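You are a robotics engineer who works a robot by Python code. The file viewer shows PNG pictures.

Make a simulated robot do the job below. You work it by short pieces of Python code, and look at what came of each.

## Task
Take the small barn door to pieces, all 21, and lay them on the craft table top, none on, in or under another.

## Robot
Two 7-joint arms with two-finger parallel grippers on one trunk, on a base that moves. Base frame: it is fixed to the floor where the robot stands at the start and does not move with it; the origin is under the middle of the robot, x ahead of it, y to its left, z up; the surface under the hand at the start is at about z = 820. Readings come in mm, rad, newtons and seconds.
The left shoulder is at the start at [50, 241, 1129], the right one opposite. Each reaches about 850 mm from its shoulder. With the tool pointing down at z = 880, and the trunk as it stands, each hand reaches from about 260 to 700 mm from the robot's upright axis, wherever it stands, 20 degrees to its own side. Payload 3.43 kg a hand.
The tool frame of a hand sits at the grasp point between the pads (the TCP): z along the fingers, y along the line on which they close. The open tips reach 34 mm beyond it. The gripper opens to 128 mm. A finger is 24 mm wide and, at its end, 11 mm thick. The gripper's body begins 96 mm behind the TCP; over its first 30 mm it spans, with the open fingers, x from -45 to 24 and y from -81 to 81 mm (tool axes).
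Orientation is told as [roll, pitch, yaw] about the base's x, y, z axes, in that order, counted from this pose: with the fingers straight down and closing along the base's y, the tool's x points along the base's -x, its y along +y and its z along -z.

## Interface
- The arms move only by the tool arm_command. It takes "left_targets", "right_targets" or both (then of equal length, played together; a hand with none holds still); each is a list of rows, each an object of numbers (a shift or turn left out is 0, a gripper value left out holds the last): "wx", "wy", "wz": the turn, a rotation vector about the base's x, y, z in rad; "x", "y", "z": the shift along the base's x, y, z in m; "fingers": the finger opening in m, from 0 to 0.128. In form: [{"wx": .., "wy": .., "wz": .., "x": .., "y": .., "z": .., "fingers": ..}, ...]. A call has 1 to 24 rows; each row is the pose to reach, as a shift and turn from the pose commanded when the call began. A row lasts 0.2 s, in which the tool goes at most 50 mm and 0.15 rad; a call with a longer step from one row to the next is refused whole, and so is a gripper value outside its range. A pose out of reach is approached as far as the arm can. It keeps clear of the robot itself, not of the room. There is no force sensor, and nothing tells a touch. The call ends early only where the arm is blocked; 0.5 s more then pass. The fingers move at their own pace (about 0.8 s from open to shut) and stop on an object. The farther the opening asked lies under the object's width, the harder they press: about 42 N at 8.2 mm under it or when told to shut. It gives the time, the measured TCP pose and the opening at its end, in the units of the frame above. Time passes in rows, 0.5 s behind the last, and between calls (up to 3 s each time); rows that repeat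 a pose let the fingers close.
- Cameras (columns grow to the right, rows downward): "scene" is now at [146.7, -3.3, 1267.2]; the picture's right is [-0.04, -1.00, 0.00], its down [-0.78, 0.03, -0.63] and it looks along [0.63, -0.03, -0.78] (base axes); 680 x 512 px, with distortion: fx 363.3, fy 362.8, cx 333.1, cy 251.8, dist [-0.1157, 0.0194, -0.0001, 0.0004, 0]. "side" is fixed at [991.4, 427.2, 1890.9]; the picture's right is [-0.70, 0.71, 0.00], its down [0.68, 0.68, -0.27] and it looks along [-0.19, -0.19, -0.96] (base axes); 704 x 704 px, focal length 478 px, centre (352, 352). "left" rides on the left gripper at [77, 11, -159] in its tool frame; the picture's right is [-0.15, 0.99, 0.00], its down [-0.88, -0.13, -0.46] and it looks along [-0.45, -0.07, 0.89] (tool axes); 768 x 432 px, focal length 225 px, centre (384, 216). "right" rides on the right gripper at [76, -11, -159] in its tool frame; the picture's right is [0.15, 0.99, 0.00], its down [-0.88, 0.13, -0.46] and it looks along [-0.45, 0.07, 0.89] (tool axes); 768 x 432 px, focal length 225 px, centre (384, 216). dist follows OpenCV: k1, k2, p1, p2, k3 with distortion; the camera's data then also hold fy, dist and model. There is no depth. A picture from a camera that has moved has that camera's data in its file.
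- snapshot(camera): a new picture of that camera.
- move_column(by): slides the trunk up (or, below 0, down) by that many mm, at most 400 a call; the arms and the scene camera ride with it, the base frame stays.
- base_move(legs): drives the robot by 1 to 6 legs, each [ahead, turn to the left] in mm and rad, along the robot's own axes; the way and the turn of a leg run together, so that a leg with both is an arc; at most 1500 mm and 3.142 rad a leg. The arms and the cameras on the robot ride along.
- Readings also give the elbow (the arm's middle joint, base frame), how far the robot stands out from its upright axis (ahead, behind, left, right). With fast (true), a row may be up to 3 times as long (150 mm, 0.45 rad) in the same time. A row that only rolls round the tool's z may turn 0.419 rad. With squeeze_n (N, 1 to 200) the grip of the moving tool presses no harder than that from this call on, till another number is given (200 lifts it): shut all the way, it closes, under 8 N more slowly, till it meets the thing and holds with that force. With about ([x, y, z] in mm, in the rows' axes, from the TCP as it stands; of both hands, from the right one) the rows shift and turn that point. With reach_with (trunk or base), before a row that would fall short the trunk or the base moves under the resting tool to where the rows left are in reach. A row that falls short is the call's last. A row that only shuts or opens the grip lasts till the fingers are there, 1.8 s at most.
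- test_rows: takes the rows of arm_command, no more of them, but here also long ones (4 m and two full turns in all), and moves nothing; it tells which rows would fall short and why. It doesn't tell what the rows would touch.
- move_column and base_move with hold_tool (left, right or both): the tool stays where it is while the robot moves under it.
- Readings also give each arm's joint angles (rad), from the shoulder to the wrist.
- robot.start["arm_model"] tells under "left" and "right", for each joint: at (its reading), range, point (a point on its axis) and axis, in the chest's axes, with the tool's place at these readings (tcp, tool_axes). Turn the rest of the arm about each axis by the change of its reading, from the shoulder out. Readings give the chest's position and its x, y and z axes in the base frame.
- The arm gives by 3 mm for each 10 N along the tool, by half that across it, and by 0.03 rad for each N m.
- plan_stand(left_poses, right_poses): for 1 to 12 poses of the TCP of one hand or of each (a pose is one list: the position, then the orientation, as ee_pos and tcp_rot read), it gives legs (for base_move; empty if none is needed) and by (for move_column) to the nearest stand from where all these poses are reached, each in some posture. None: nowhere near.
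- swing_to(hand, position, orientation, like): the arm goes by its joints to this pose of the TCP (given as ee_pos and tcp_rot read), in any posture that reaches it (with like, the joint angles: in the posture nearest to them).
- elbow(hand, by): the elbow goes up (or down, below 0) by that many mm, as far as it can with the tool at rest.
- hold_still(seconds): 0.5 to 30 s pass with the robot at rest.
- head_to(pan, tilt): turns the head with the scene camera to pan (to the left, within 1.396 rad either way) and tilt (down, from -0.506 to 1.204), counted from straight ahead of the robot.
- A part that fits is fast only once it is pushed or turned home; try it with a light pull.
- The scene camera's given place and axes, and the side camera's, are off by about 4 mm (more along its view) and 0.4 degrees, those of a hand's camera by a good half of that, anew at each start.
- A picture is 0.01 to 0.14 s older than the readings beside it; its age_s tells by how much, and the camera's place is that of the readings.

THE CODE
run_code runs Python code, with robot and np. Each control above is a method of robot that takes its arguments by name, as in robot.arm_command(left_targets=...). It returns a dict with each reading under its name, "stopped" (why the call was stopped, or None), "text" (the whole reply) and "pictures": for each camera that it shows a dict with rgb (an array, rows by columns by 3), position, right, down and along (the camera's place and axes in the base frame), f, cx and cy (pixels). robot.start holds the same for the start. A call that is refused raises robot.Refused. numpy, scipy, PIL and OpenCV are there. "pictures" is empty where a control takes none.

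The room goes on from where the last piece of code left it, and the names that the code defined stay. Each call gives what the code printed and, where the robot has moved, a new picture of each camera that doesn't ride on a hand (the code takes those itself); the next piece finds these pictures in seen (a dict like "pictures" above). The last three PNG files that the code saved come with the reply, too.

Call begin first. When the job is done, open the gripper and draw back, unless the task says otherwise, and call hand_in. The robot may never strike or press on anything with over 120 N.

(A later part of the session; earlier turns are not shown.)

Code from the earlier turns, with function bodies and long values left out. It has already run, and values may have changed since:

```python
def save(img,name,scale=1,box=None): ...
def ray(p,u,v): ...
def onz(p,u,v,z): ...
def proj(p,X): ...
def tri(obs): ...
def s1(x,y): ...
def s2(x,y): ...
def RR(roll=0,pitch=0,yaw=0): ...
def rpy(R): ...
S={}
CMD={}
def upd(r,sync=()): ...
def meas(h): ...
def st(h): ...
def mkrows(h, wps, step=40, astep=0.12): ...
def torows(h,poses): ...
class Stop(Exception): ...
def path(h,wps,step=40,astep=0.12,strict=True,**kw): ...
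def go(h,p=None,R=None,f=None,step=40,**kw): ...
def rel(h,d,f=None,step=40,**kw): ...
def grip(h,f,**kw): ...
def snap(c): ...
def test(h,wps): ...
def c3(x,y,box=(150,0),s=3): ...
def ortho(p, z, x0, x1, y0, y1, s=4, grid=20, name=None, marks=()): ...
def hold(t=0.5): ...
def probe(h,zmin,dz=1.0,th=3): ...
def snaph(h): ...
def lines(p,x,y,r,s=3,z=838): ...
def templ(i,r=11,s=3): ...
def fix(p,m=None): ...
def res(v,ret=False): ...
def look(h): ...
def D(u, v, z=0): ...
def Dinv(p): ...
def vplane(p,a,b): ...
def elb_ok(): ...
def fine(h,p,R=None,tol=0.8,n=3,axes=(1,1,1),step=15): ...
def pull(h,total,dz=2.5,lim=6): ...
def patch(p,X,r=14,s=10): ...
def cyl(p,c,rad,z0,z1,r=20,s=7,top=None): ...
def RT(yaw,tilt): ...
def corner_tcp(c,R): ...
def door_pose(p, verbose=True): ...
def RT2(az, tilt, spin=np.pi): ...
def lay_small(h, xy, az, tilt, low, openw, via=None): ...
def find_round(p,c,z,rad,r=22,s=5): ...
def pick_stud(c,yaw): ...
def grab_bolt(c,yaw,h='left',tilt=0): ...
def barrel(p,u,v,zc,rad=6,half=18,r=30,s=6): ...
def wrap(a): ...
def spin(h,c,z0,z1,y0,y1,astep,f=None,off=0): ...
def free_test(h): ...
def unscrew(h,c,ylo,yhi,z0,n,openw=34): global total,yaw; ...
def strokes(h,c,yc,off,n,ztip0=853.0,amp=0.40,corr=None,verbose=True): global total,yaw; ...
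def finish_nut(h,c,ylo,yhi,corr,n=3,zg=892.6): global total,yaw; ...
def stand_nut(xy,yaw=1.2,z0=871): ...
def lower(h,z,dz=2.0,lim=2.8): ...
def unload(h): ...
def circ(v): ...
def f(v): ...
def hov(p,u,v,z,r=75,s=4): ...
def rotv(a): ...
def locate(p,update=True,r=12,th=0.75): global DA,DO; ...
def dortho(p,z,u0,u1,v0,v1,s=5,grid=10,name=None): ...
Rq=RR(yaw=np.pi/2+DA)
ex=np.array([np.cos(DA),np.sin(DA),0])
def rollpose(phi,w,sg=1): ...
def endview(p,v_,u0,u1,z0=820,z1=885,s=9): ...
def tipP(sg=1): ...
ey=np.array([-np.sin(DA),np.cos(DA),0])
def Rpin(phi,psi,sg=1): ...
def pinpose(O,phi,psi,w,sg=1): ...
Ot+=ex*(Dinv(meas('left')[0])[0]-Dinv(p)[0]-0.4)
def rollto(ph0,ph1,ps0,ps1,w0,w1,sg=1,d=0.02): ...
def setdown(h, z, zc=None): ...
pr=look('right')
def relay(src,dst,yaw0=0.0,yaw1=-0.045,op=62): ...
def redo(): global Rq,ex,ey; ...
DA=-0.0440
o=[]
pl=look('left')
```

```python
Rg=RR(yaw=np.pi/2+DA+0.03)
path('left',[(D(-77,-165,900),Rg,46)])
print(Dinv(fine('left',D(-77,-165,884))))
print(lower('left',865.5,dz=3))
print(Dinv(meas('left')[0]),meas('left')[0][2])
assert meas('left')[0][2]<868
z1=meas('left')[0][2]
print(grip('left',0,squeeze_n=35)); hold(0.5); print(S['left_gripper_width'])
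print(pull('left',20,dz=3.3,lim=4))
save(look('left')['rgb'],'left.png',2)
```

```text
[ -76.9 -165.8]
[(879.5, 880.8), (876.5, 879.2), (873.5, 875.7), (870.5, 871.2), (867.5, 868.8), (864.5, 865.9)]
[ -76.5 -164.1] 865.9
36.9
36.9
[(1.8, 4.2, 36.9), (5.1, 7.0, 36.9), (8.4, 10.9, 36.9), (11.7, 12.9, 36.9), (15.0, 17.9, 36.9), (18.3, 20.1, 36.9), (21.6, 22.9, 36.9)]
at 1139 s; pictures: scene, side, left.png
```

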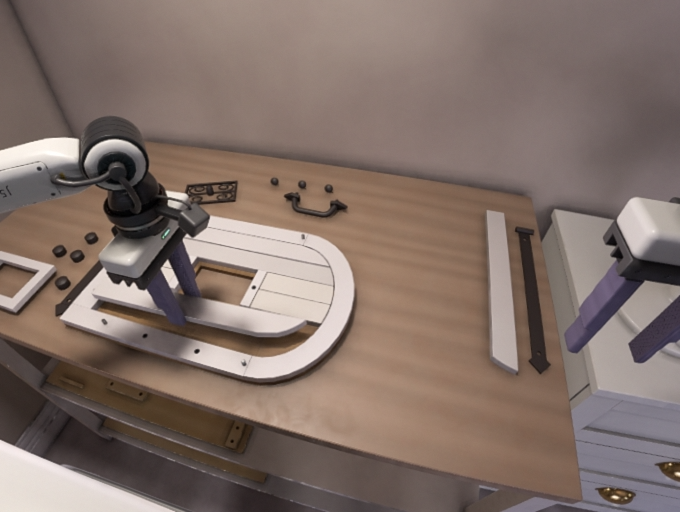

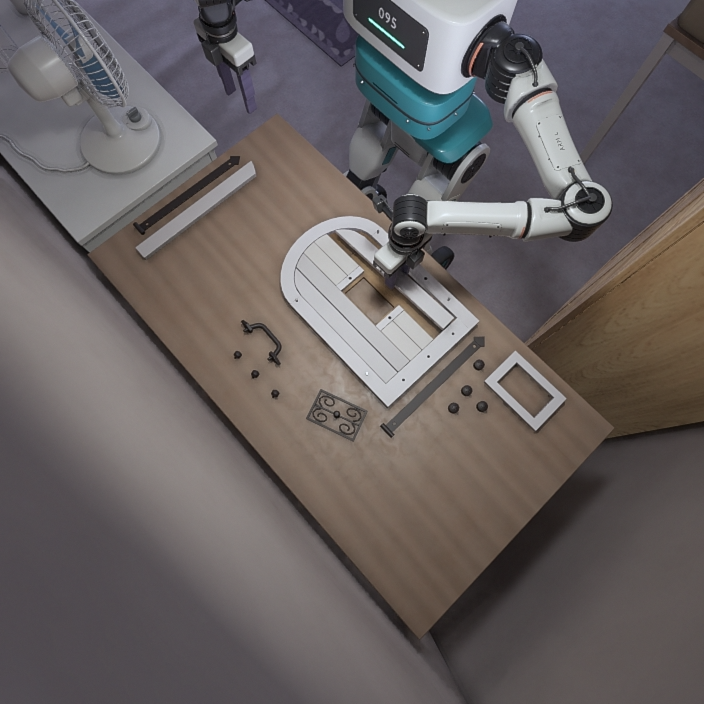

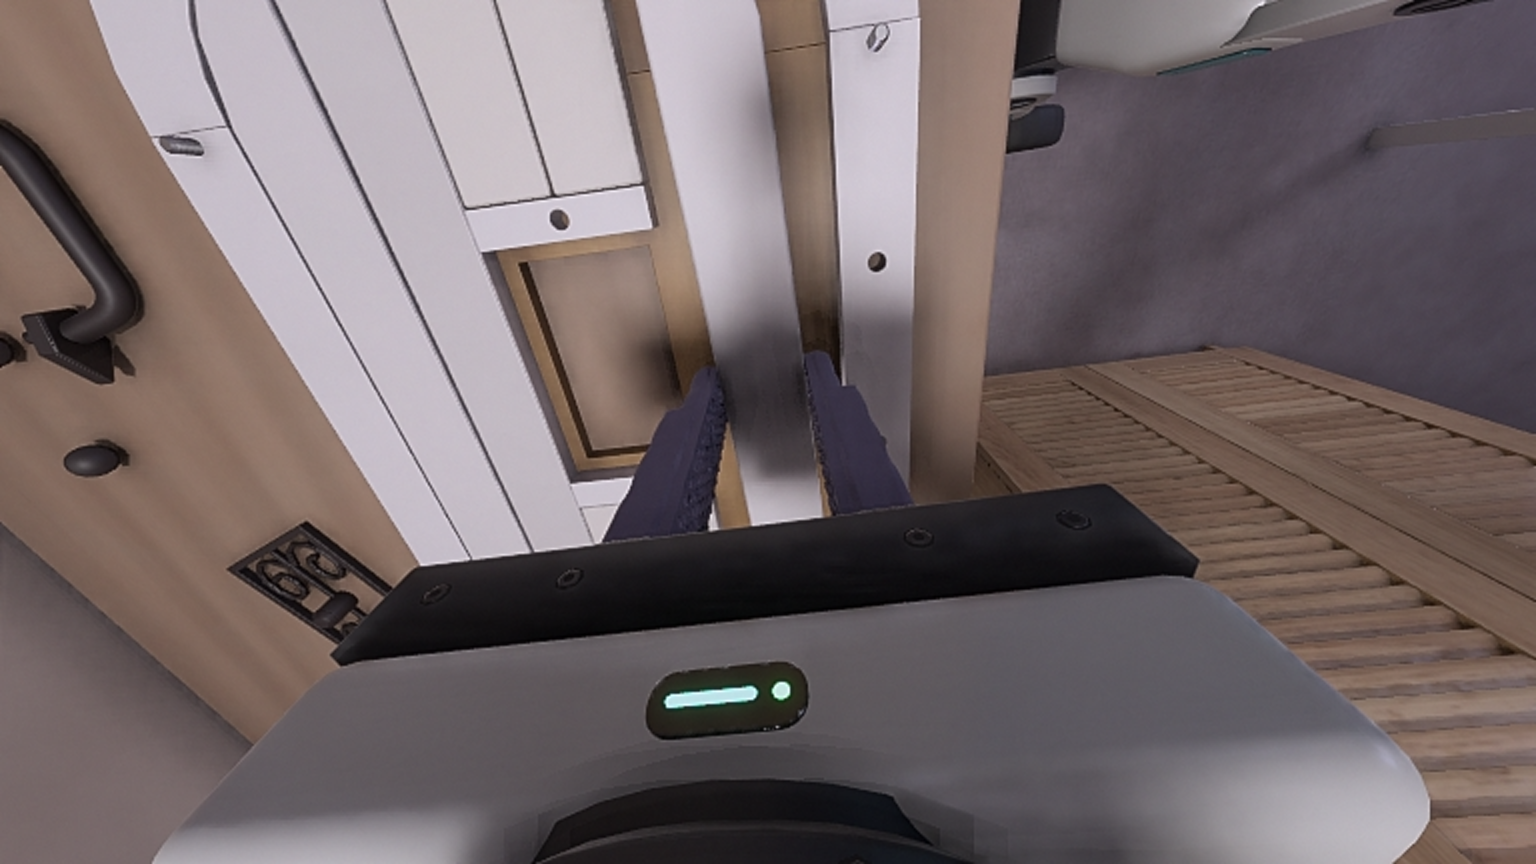

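```python
def stage(z1):
    p=CMD['left'][0].copy(); p[2]=930; go('left',p,step=20)
    path('left',[([680,20,930],RR(yaw=0.8),None),([700,-145,930],RR(yaw=0),None)],step=30)
    go('left',[700,-145,z1+9],step=20)
    print(setdown('left',z1-0.8)); q=meas('left')[0]; print(q)
    grip('left',56); rel('left',[0,0,60],step=25)
    return q
q=stage(z1-10)
path('left',[(D(-60,-120,985),RR(yaw=0.1),128)])
go('right',[q[0],q[1],960],RR(),62)
relay(q,(785,-257))
go('right',[560,-360,1010],RR(),62)
pl=look('left'); locate(pl,update=False)
dortho(pl,843.7,-160,60,-420,50,s=3,name='a.png')
```

```text
[(857.7, 857.9), (855.9, 856.9), (854.1, 855.5)]
[ 700.9 -148.   855.5]
w 36.5 z 855.4
[(856.4, 857.5), (854.6, 856.2), (853.0, 856.1)] [ 785.9 -257.1  856.1]
door [667.8 335.1] ang -0.0448 n 5 res 1.02
at 1172 s; pictures: scene, side, a.png
```

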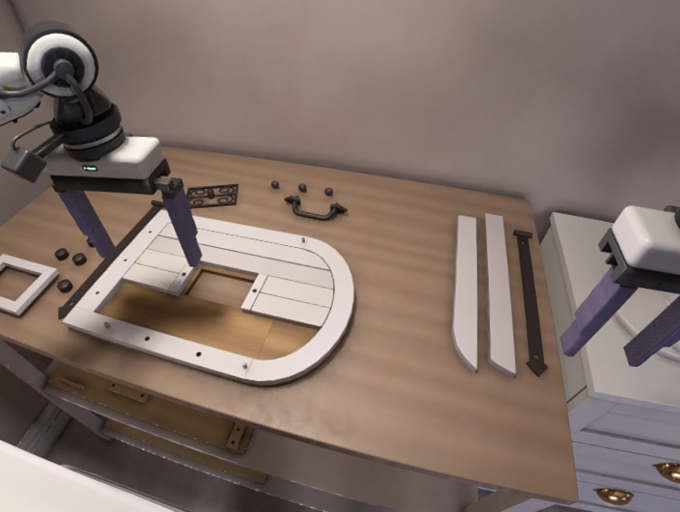

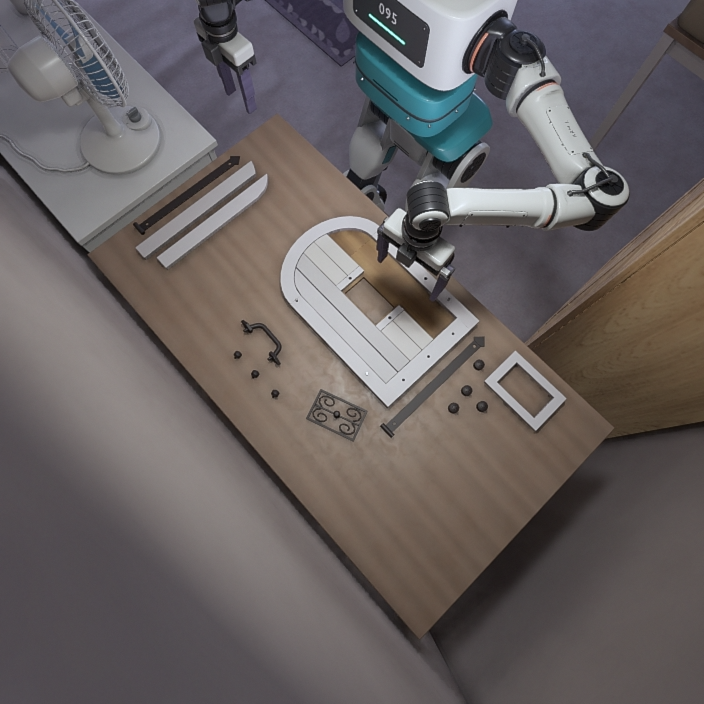

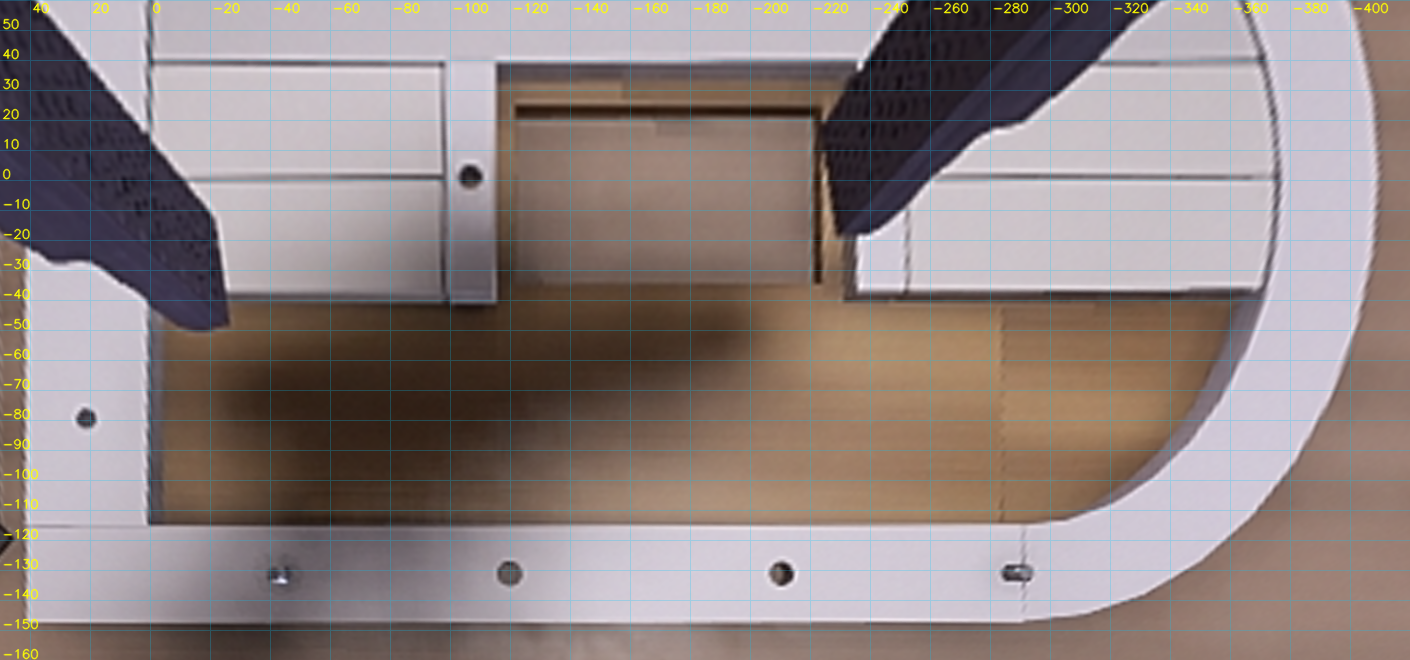

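```python
def slide(u,v,du,dv=0,R=None,press=3.2):
    R=Rq if R is None else R
    path('left',[(D(u,v,925),R,0)])
    fine('left',D(u,v,886))
    rel('left',[0,0,881-CMD['left'][0][2]],step=5)
    o=[]
    while CMD['left'][0][2]>877.7-press-0.5:
        rel('left',[0,0,-1.5]); o.append((round(float(CMD['left'][0][2]),1),round(float(meas('left')[0][2]),1)))
    print(o)
    n=int(np.ceil(np.hypot(du,dv)/12))
    for i in range(n):
        rel('left',(ex*du+ey*dv)/n,step=4); e=meas('left')[0]-CMD['left'][0]; print(Dinv(meas('left')[0]),e.round(1))
        if np.hypot(e[0],e[1])>5: break
    rel('left',[0,0,25],step=20)
slide(-19,-49,-42)
path('left',[(D(-60,-49,935),Rq,128)])
print(elb_ok())
pl=look('left'); locate(pl,update=False)
dortho(pl,843.7,-160,100,-220,50,s=4,name='a.png')
```

```text
[(879.5, 880.5), (878.0, 879.7), (876.5, 878.2), (875.0, 878.2), (873.5, 878.2)]
[-26.4 -50.2] [ 3.4 -3.3  4.4]
[-37.9 -50.1] [ 2.4 -3.1  3.2]
[-47.9 -50.6] [ 2.9 -3.6  4.8]
[-59.7 -51.2] [ 1.6 -4.2  4.1]
65
door [666.1 335.7] ang -0.0450 n 4 res 1.05
at 1186 s; pictures: scene, side, a.png
```

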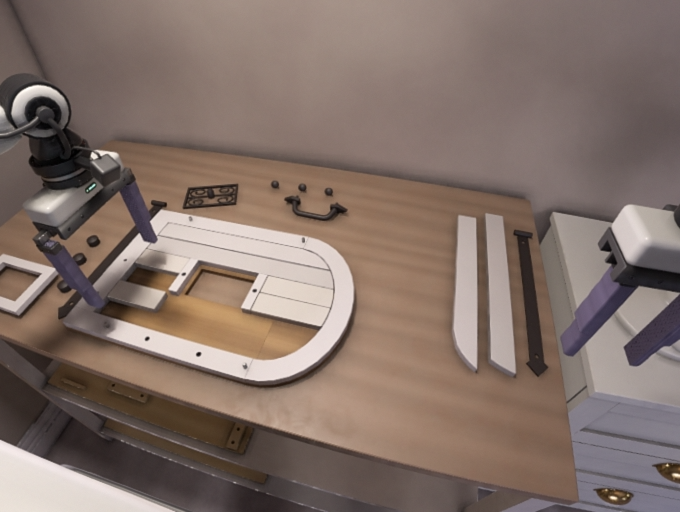

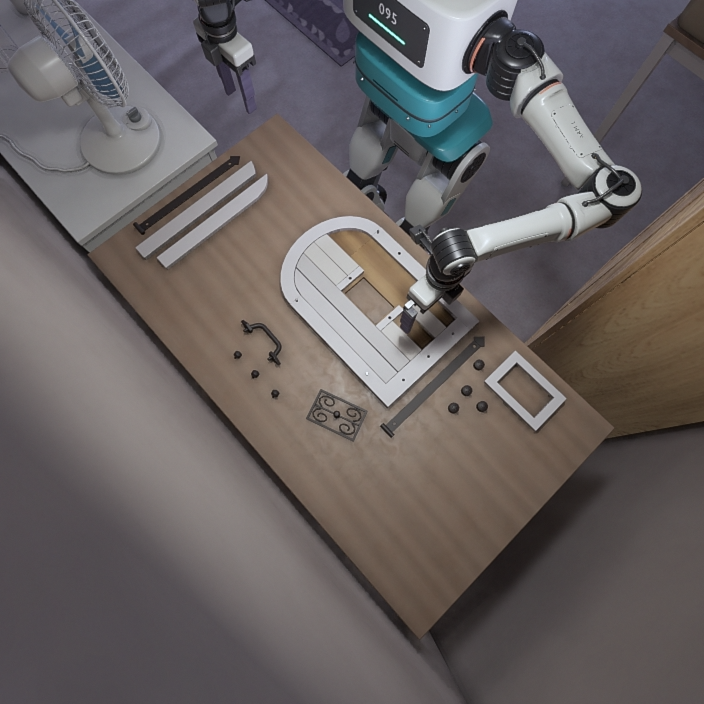

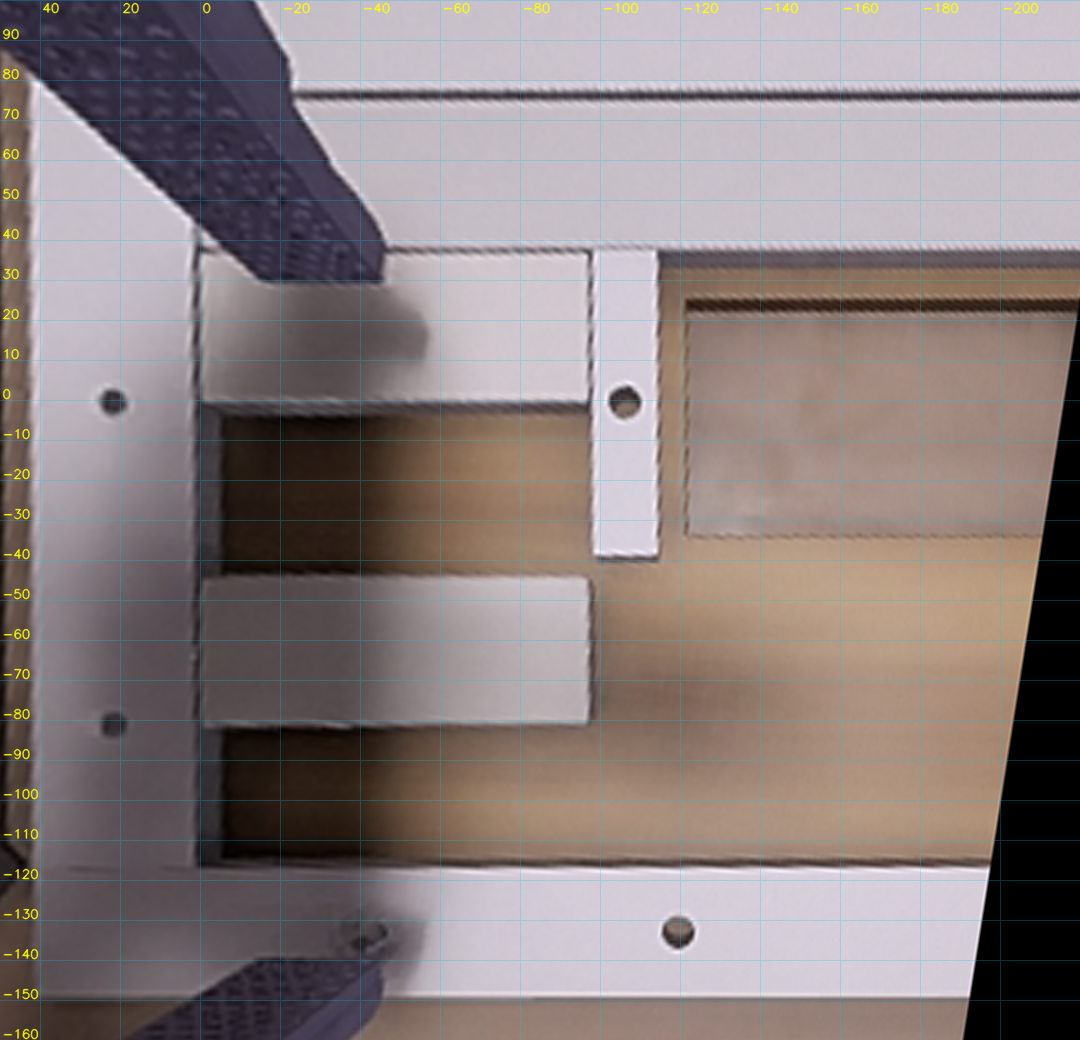

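```python
print(test('left',[([560,0,930],RR(yaw=0.8)),([530,-285,930],RR(yaw=0)),([530,-285,856],RR(yaw=0))]))
def pickin(u,v,R,op=56,lo=33,hi=41):
    path('left',[(D(u,v,905),R,op)])
    print(Dinv(fine('left',D(u,v,884))))
    print(lower('left',866,dz=3.5)[-2:])
    z1=meas('left')[0][2]; assert z1<868.5
    grip('left',0,squeeze_n=30); hold(0.5); w=S['left_gripper_width']; print('w',w,'z',z1); assert lo<w<hi
    o=pull('left',20,dz=4,lim=4); print(o[-2:]); assert o[-1][1]>17
    p=CMD['left'][0].copy(); p[2]=925; go('left',p,step=20)
    return z1
z1=pickin(-62,-50,Rq)
go('right',[640,-380,1030],RR(),62)
save(look('left')['rgb'],'left.png',1)
print(meas('right')[0],S['right_elbow'])
```

```text
left hand would fall short: row 2, 3 (row 2: the arm would meet the other arm; short by 32.0 mm and 0.087 rad; the last pose is in reach with the trunk moved by -150.0 mm; with reach_with the robot looks for a place from which the rows are in reach)
[-62.2 -50.3]
[(868.5, 870.7), (865.0, 865.6)]
w 36.6 z 865.6
[(19.4, 19.8, 36.6), (23.4, 23.6, 36.6)]
[ 642.4 -380.7 1030.6] [428.5, -589.2, 1243.7]
at 1199 s; pictures: scene, side, left.png
```

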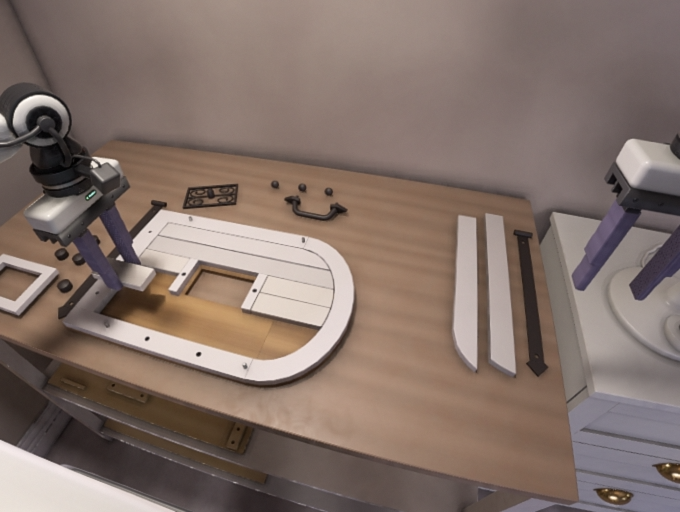

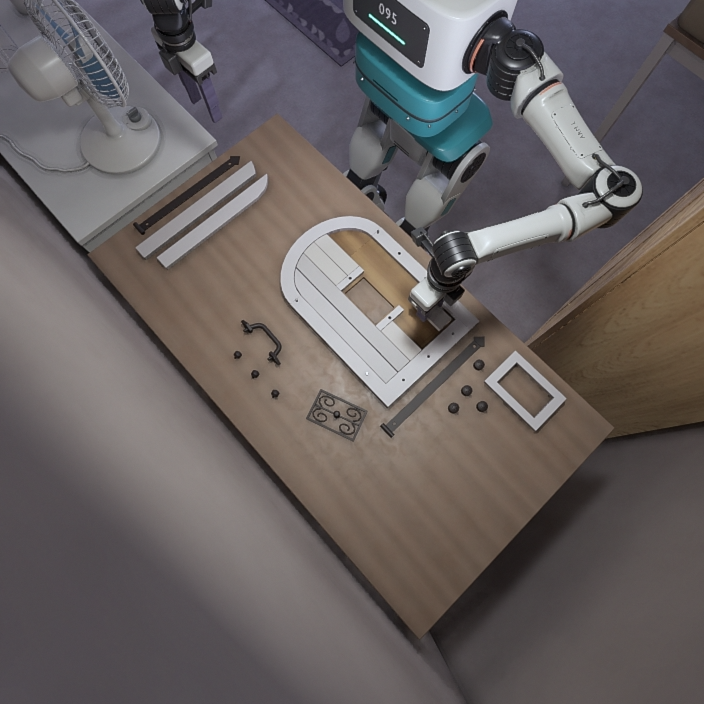

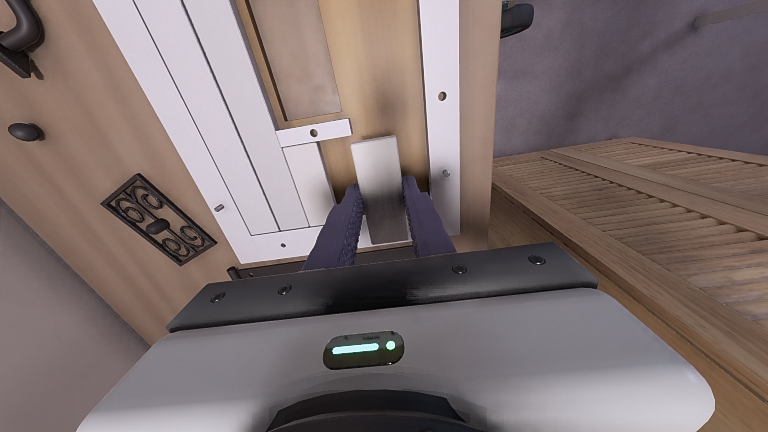

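```python
go('right',[600,-370,1020],RR(),62)
def stage2(z1,x,y,yaw=0.0):
    wps=[([580,20,925],RR(yaw=0.8)),([x,y,925],RR(yaw=yaw)),([x,y,z1+9],RR(yaw=yaw))]
    t=test('left',wps); assert 'short' not in t, t
    path('left',[(p,R,None) for p,R in wps[:2]],step=35)
    go('left',[x,y,z1+9],step=20)
    print(setdown('left',z1-0.8)); q=meas('left')[0]; print(q)
    grip('left',54); rel('left',[0,0,60],step=25)
    return q
q=stage2(z1-10,530,-150)
path('left',[(D(-60,-120,960),Rq,0)])
print(test('right',[([q[0],q[1],960],RR()),([q[0],q[1],856],RR()),([530,-335,900],RR()),([530,-335,856],RR())]))
```

```text
[(857.4, 858.6), (855.6, 857.1), (853.8, 855.1)]
[ 530.6 -153.3  855. ]
every row is in reach
at 1213 s; pictures: scene, side
```

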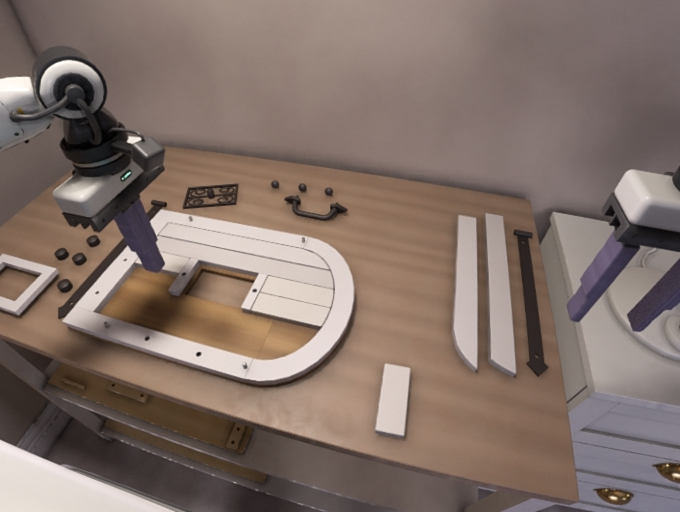

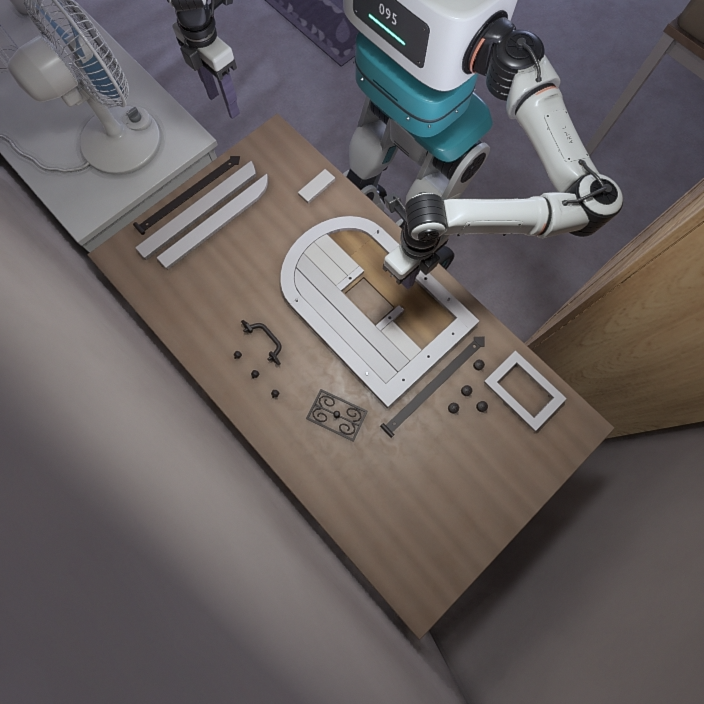

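```python
go('right',[q[0],q[1],960],RR(),62)
relay(q,(528,-340))
go('right',[600,-370,1020],RR(),62)
slide(19,-49,-42)
path('left',[(D(-22,-49,935),Rq,128)])
print(elb_ok())
pl=look('left'); locate(pl,update=False)
dortho(pl,843.7,-160,100,-220,50,s=4,name='a.png')
```

```text
w 36.5 z 855.9
[(856.9, 857.3), (855.1, 856.0), (853.9, 856.0)] [ 529.3 -340.7  856. ]
[(879.5, 881.8), (878.0, 880.3), (876.5, 878.7), (875.0, 878.1), (873.5, 878.1)]
[ 10.8 -48.2] [ 3.1 -2.3  4. ]
[  0.3 -49.3] [ 3.  -3.5  4.6]
[-10.4 -47.8] [ 2.9 -1.9  3.7]
[-23.6 -47.6] [ 0.2 -1.6  4.7]
95
door [666.6 336.7] ang -0.0448 n 5 res 1.14
at 1244 s; pictures: scene, side, a.png
```

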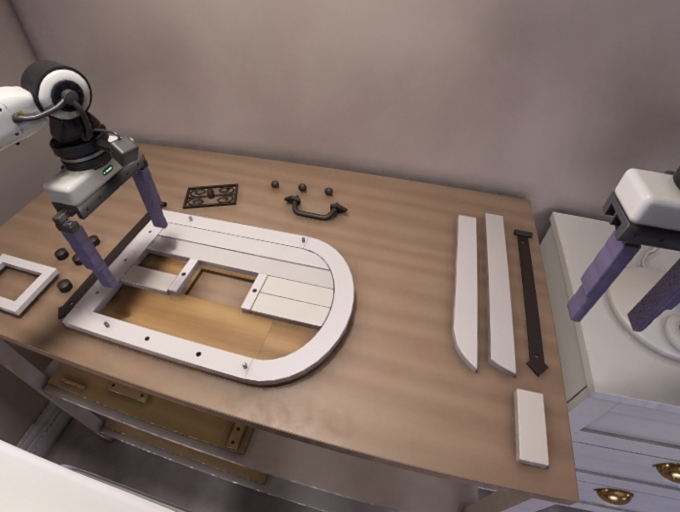

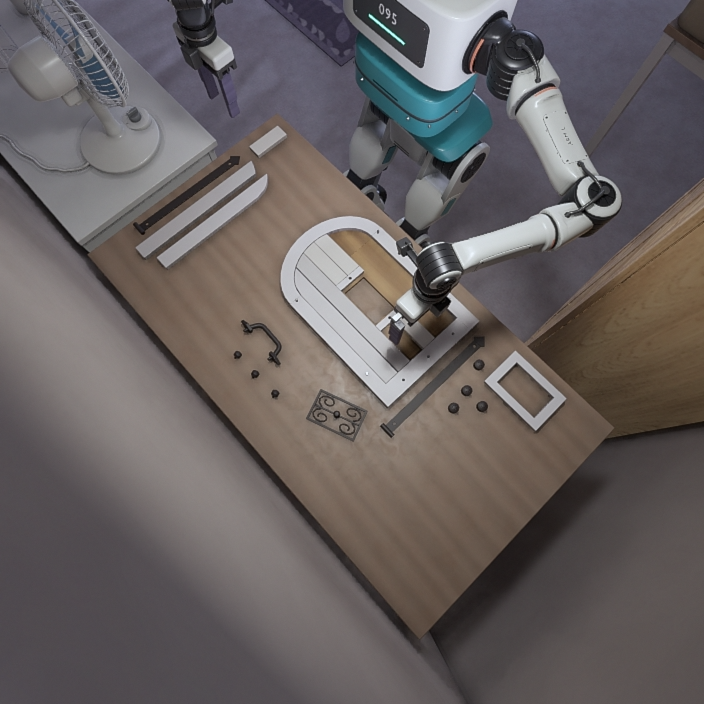

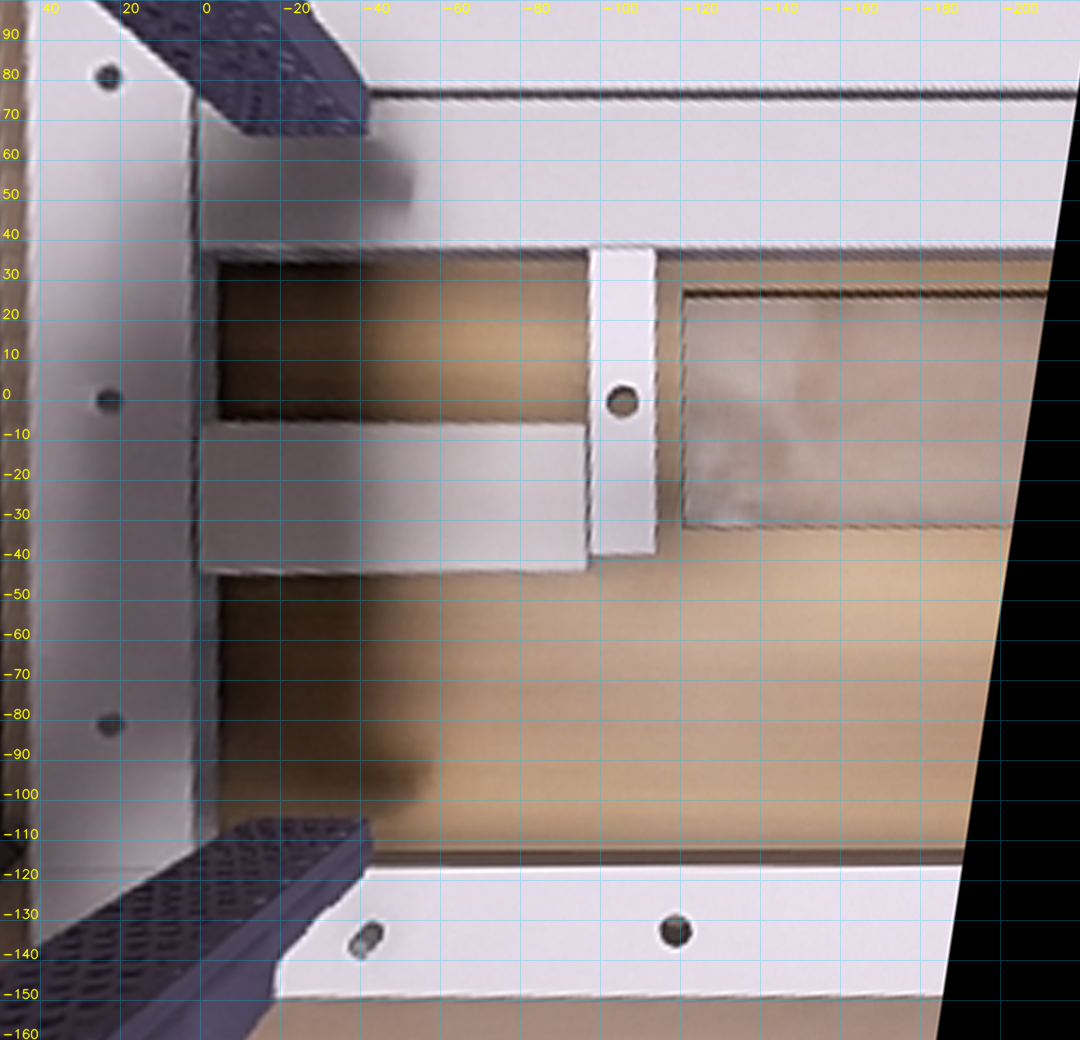

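```python
z1=pickin(-24.3,-49,Rq)
q=stage2(z1-10,530,-150)
path('left',[(D(-20,-175,985),RR(yaw=0.1),128)])
go('right',[q[0],q[1],960],RR(),62)
relay(q,(530,-283))
go('right',[600,-330,1020],RR(),0)
pl=look('left'); locate(pl,update=False)
dortho(pl,843.7,-160,160,-420,50,s=3,name='a.png')
```

```text
[-24.3 -49.7]
[(868.2, 869.8), (864.7, 865.9)]
w 36.6 z 865.9
[(18.9, 20.3, 36.6), (22.9, 24.7, 36.6)]
[(854.1, 856.3), (852.9, 855.9), (851.7, 855.9)]
[ 530.7 -152.8  855.9]
w 36.5 z 856.5
[(857.5, 857.4), (855.8, 856.8), (854.6, 856.7)] [ 531.8 -283.2  856.8]
door [667.6 337.1] ang -0.0433 n 6 res 0.8
at 1290 s; pictures: scene, side, a.png
```

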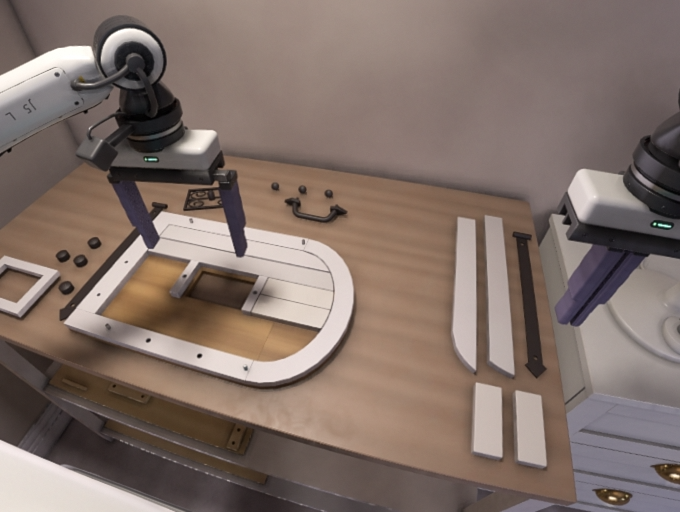

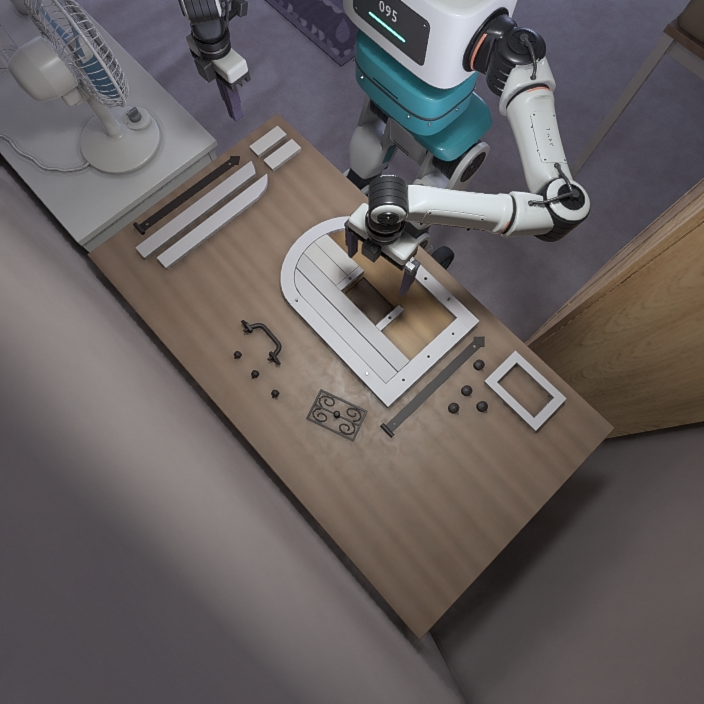

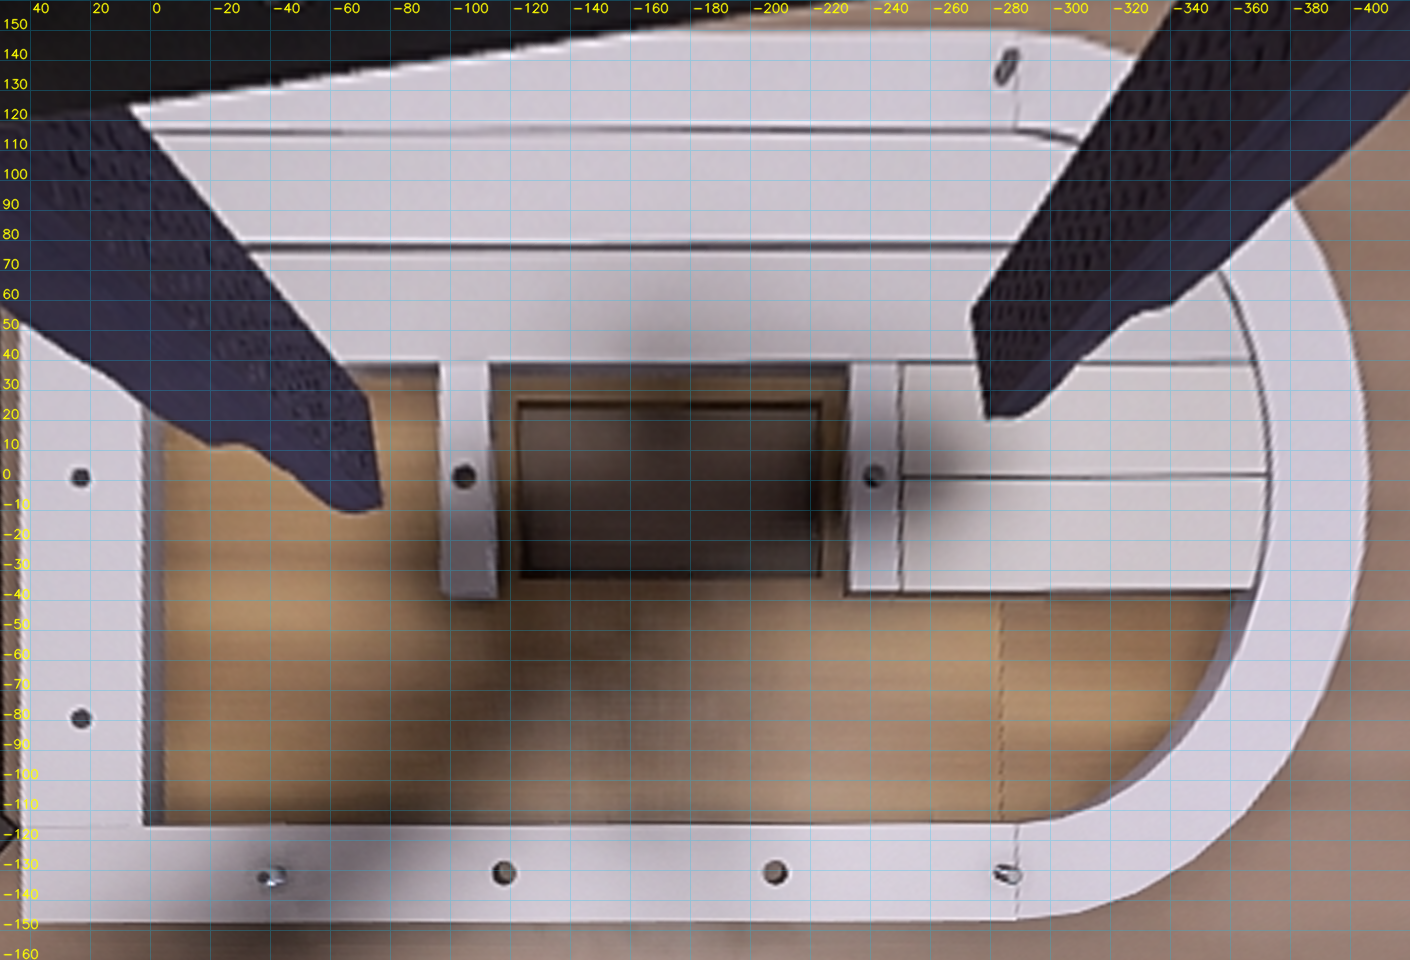

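```python
print(Ot)
DO=np.array([667.2,336.0]); DA=-0.0440; redo()
for v_ in (-175,-215):
  O=D(147.5,v_,833)
  wps=[pinpose(O+[0,0,60],0.0,0,110,-1),pinpose(O,0.0,0,110,-1),pinpose(O,0.13,0,108,-1),pinpose(O,0.27,0,108,-1),pinpose(O,0.27,0.2,108,-1),pinpose(O,0.27,-0.2,108,-1)]
  print([np.round(w[0]) for w in wps]); print(test('left',wps))
print({k:S[k] for k in S if 'chest' in k or 'base' in k or 'column' in k})
```

```text
[506.7 169.5 832.6]
[array([752., 157., 927.]), array([752., 157., 867.]), array([758., 157., 874.]), array([764., 157., 880.]), array([764., 148., 880.]), array([765., 165., 880.])]
every row is in reach
[array([750., 117., 927.]), array([750., 117., 867.]), array([756., 117., 874.]), array([762., 117., 880.]), array([763., 108., 880.]), array([763., 125., 880.])]
every row is in reach
{'chest position': [176.0, -131.5, 1173.9], 'chest axes': [[0.9995, -0.0319, 0.0001], [0.0319, 0.9995, 0.0002], [-0.0001, -0.0002, 1.0]]}
at 1290 s; pictures: scene, side
```

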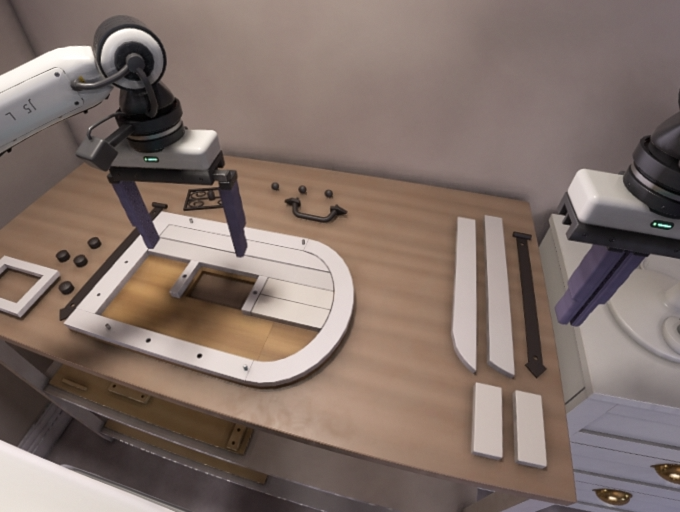

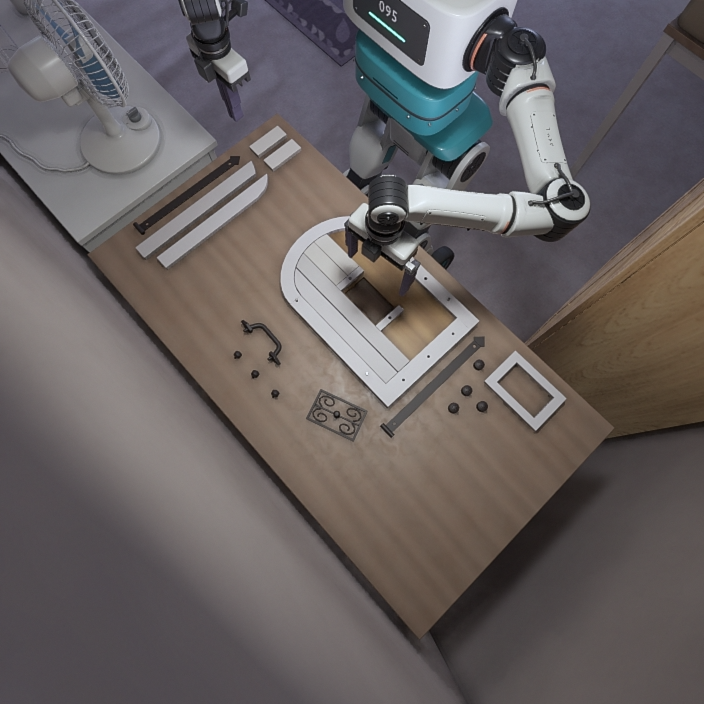

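```python
O=D(147.5,-175,833)
print(test('left',[pinpose(O+[20,0,0],0.0,0,110,-1),pinpose(O+[20,0,0],0.3,-0.2,108,-1)]))
ph0=-0.035
Rs0=Rpin(ph0,0,-1)
# TCP so that the mid of the tips is at u=93
def tcp_for_mid(u,v,z,R): return D(u,v,z)-34*R[:,2]
path('left',[(tcp_for_mid(93,-175,900,Rs0),Rs0,118)])
fine('left',tcp_for_mid(93,-175,853,Rs0)); print(tipP(-1))
Rp=RT(1.15,0.75); pp=corner_tcp(D(5,-391,843.7),Rp)
print(test('right',[(pp+[0,0,80],Rp),(pp,Rp)]))
path('right',[(pp+[0,-60,110],Rp,0),(pp+[0,0,25],Rp,0)])
print(fine('right',pp+[0,0,8])-pp)
pl=look('left'); locate(pl,update=False); save(pl['rgb'],'left.png',2)
```

```text
left hand would fall short: row 2 (row 2: the arm is stretched; short by 5.0 mm and 0.052 rad; no clear posture reaches the last pose from here; it does with the base 100.0 mm ahead and 0.0 to the left; it does with the tool turned by [-0.07, -0.262, 0.0] rad about the base axes; with reach_with the robot looks for a place from which the rows are in reach)
[ 34.  851.2 151.7 855.1]
every row is in reach
[-0.7  0.2  7.7]
door [664.6 335.8] ang -0.0400 n 3 res 0.52
at 1300 s; pictures: scene, side, left.png
```

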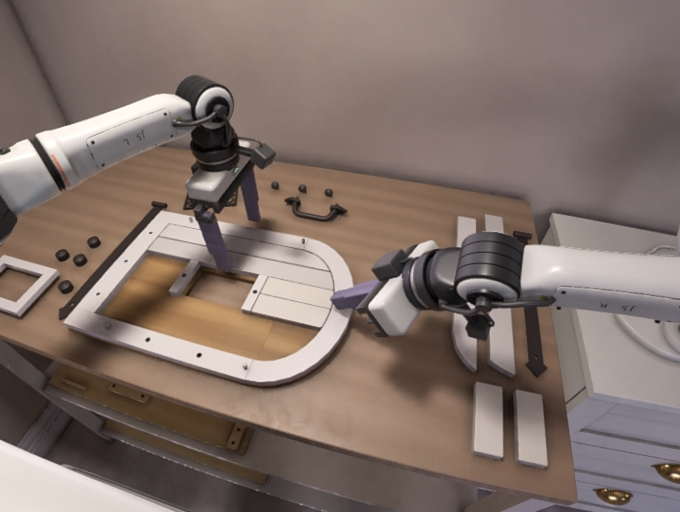

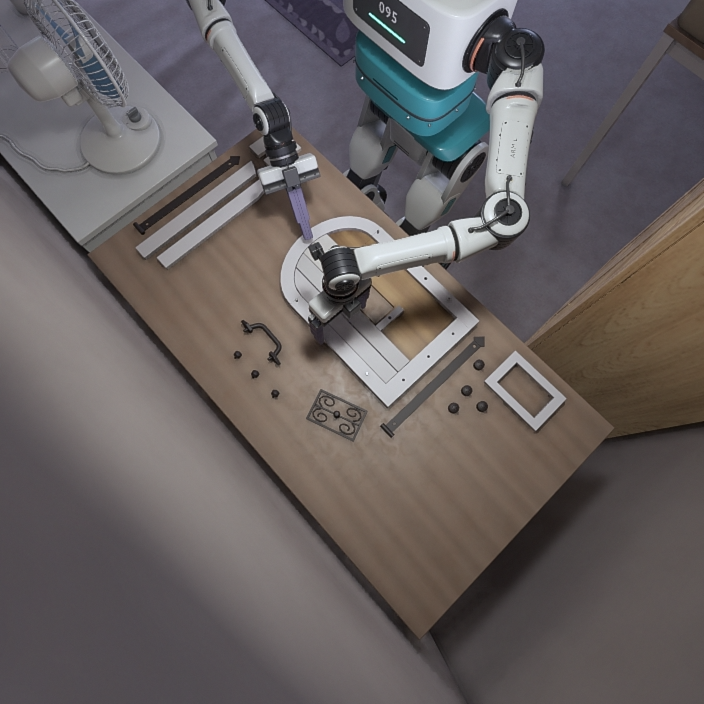

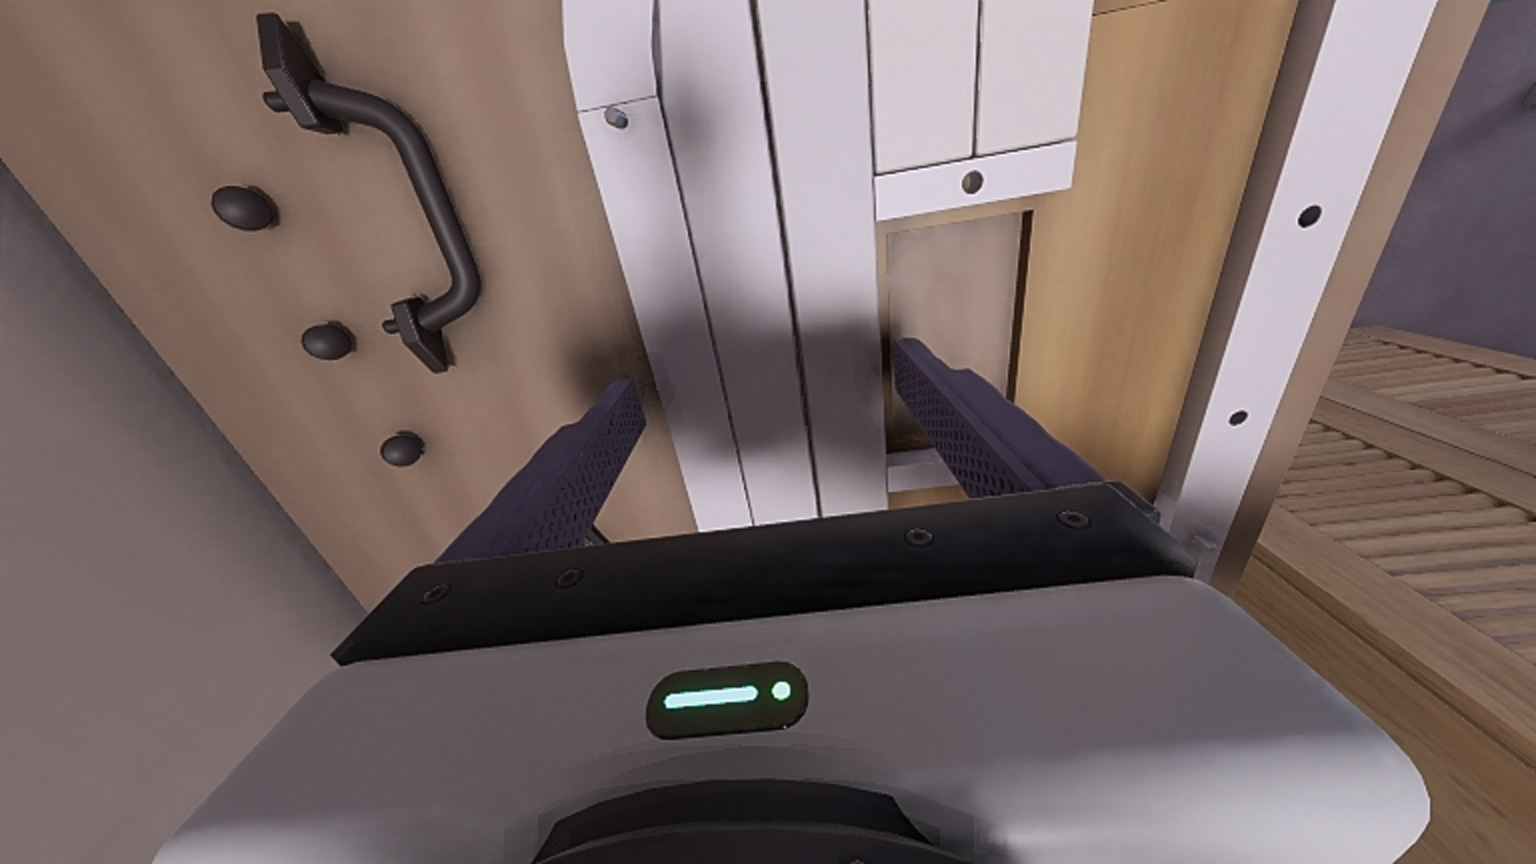

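```python
dortho(pl,843.7,0,170,-290,-100,s=5,name='a.png')
rel('right',[0,0,15])
o=[]
for i in range(14):
    t=tipP(-1)
    if t[1]<830.8: break
    rel('left',[0,0,-min(3,max(1.2,t[1]-830.3))]); o.append((round(float(CMD['left'][0][2]),1),round(float(meas('left')[0][2]),1),tipP(-1)[1]))
    if len(o)>2 and o[-1][1]-o[-1][0]>4.5: break
print(o); print(tipP(-1))
```

```text
[(883.7, 884.5, np.float64(848.6)), (880.7, 881.4, np.float64(845.5)), (877.7, 878.8, np.float64(842.9)), (874.7, 876.5, np.float64(840.7)), (871.7, 873.0, np.float64(837.1)), (868.7, 870.6, np.float64(834.7)), (865.7, 868.1, np.float64(832.2)), (863.8, 867.3, np.float64(831.4)), (862.6, 867.1, np.float64(831.4)), (861.4, 867.0, np.float64(831.4))]
[ 34.2 831.4 151.8 834.7]
at 1306 s; pictures: scene, side, a.png
```

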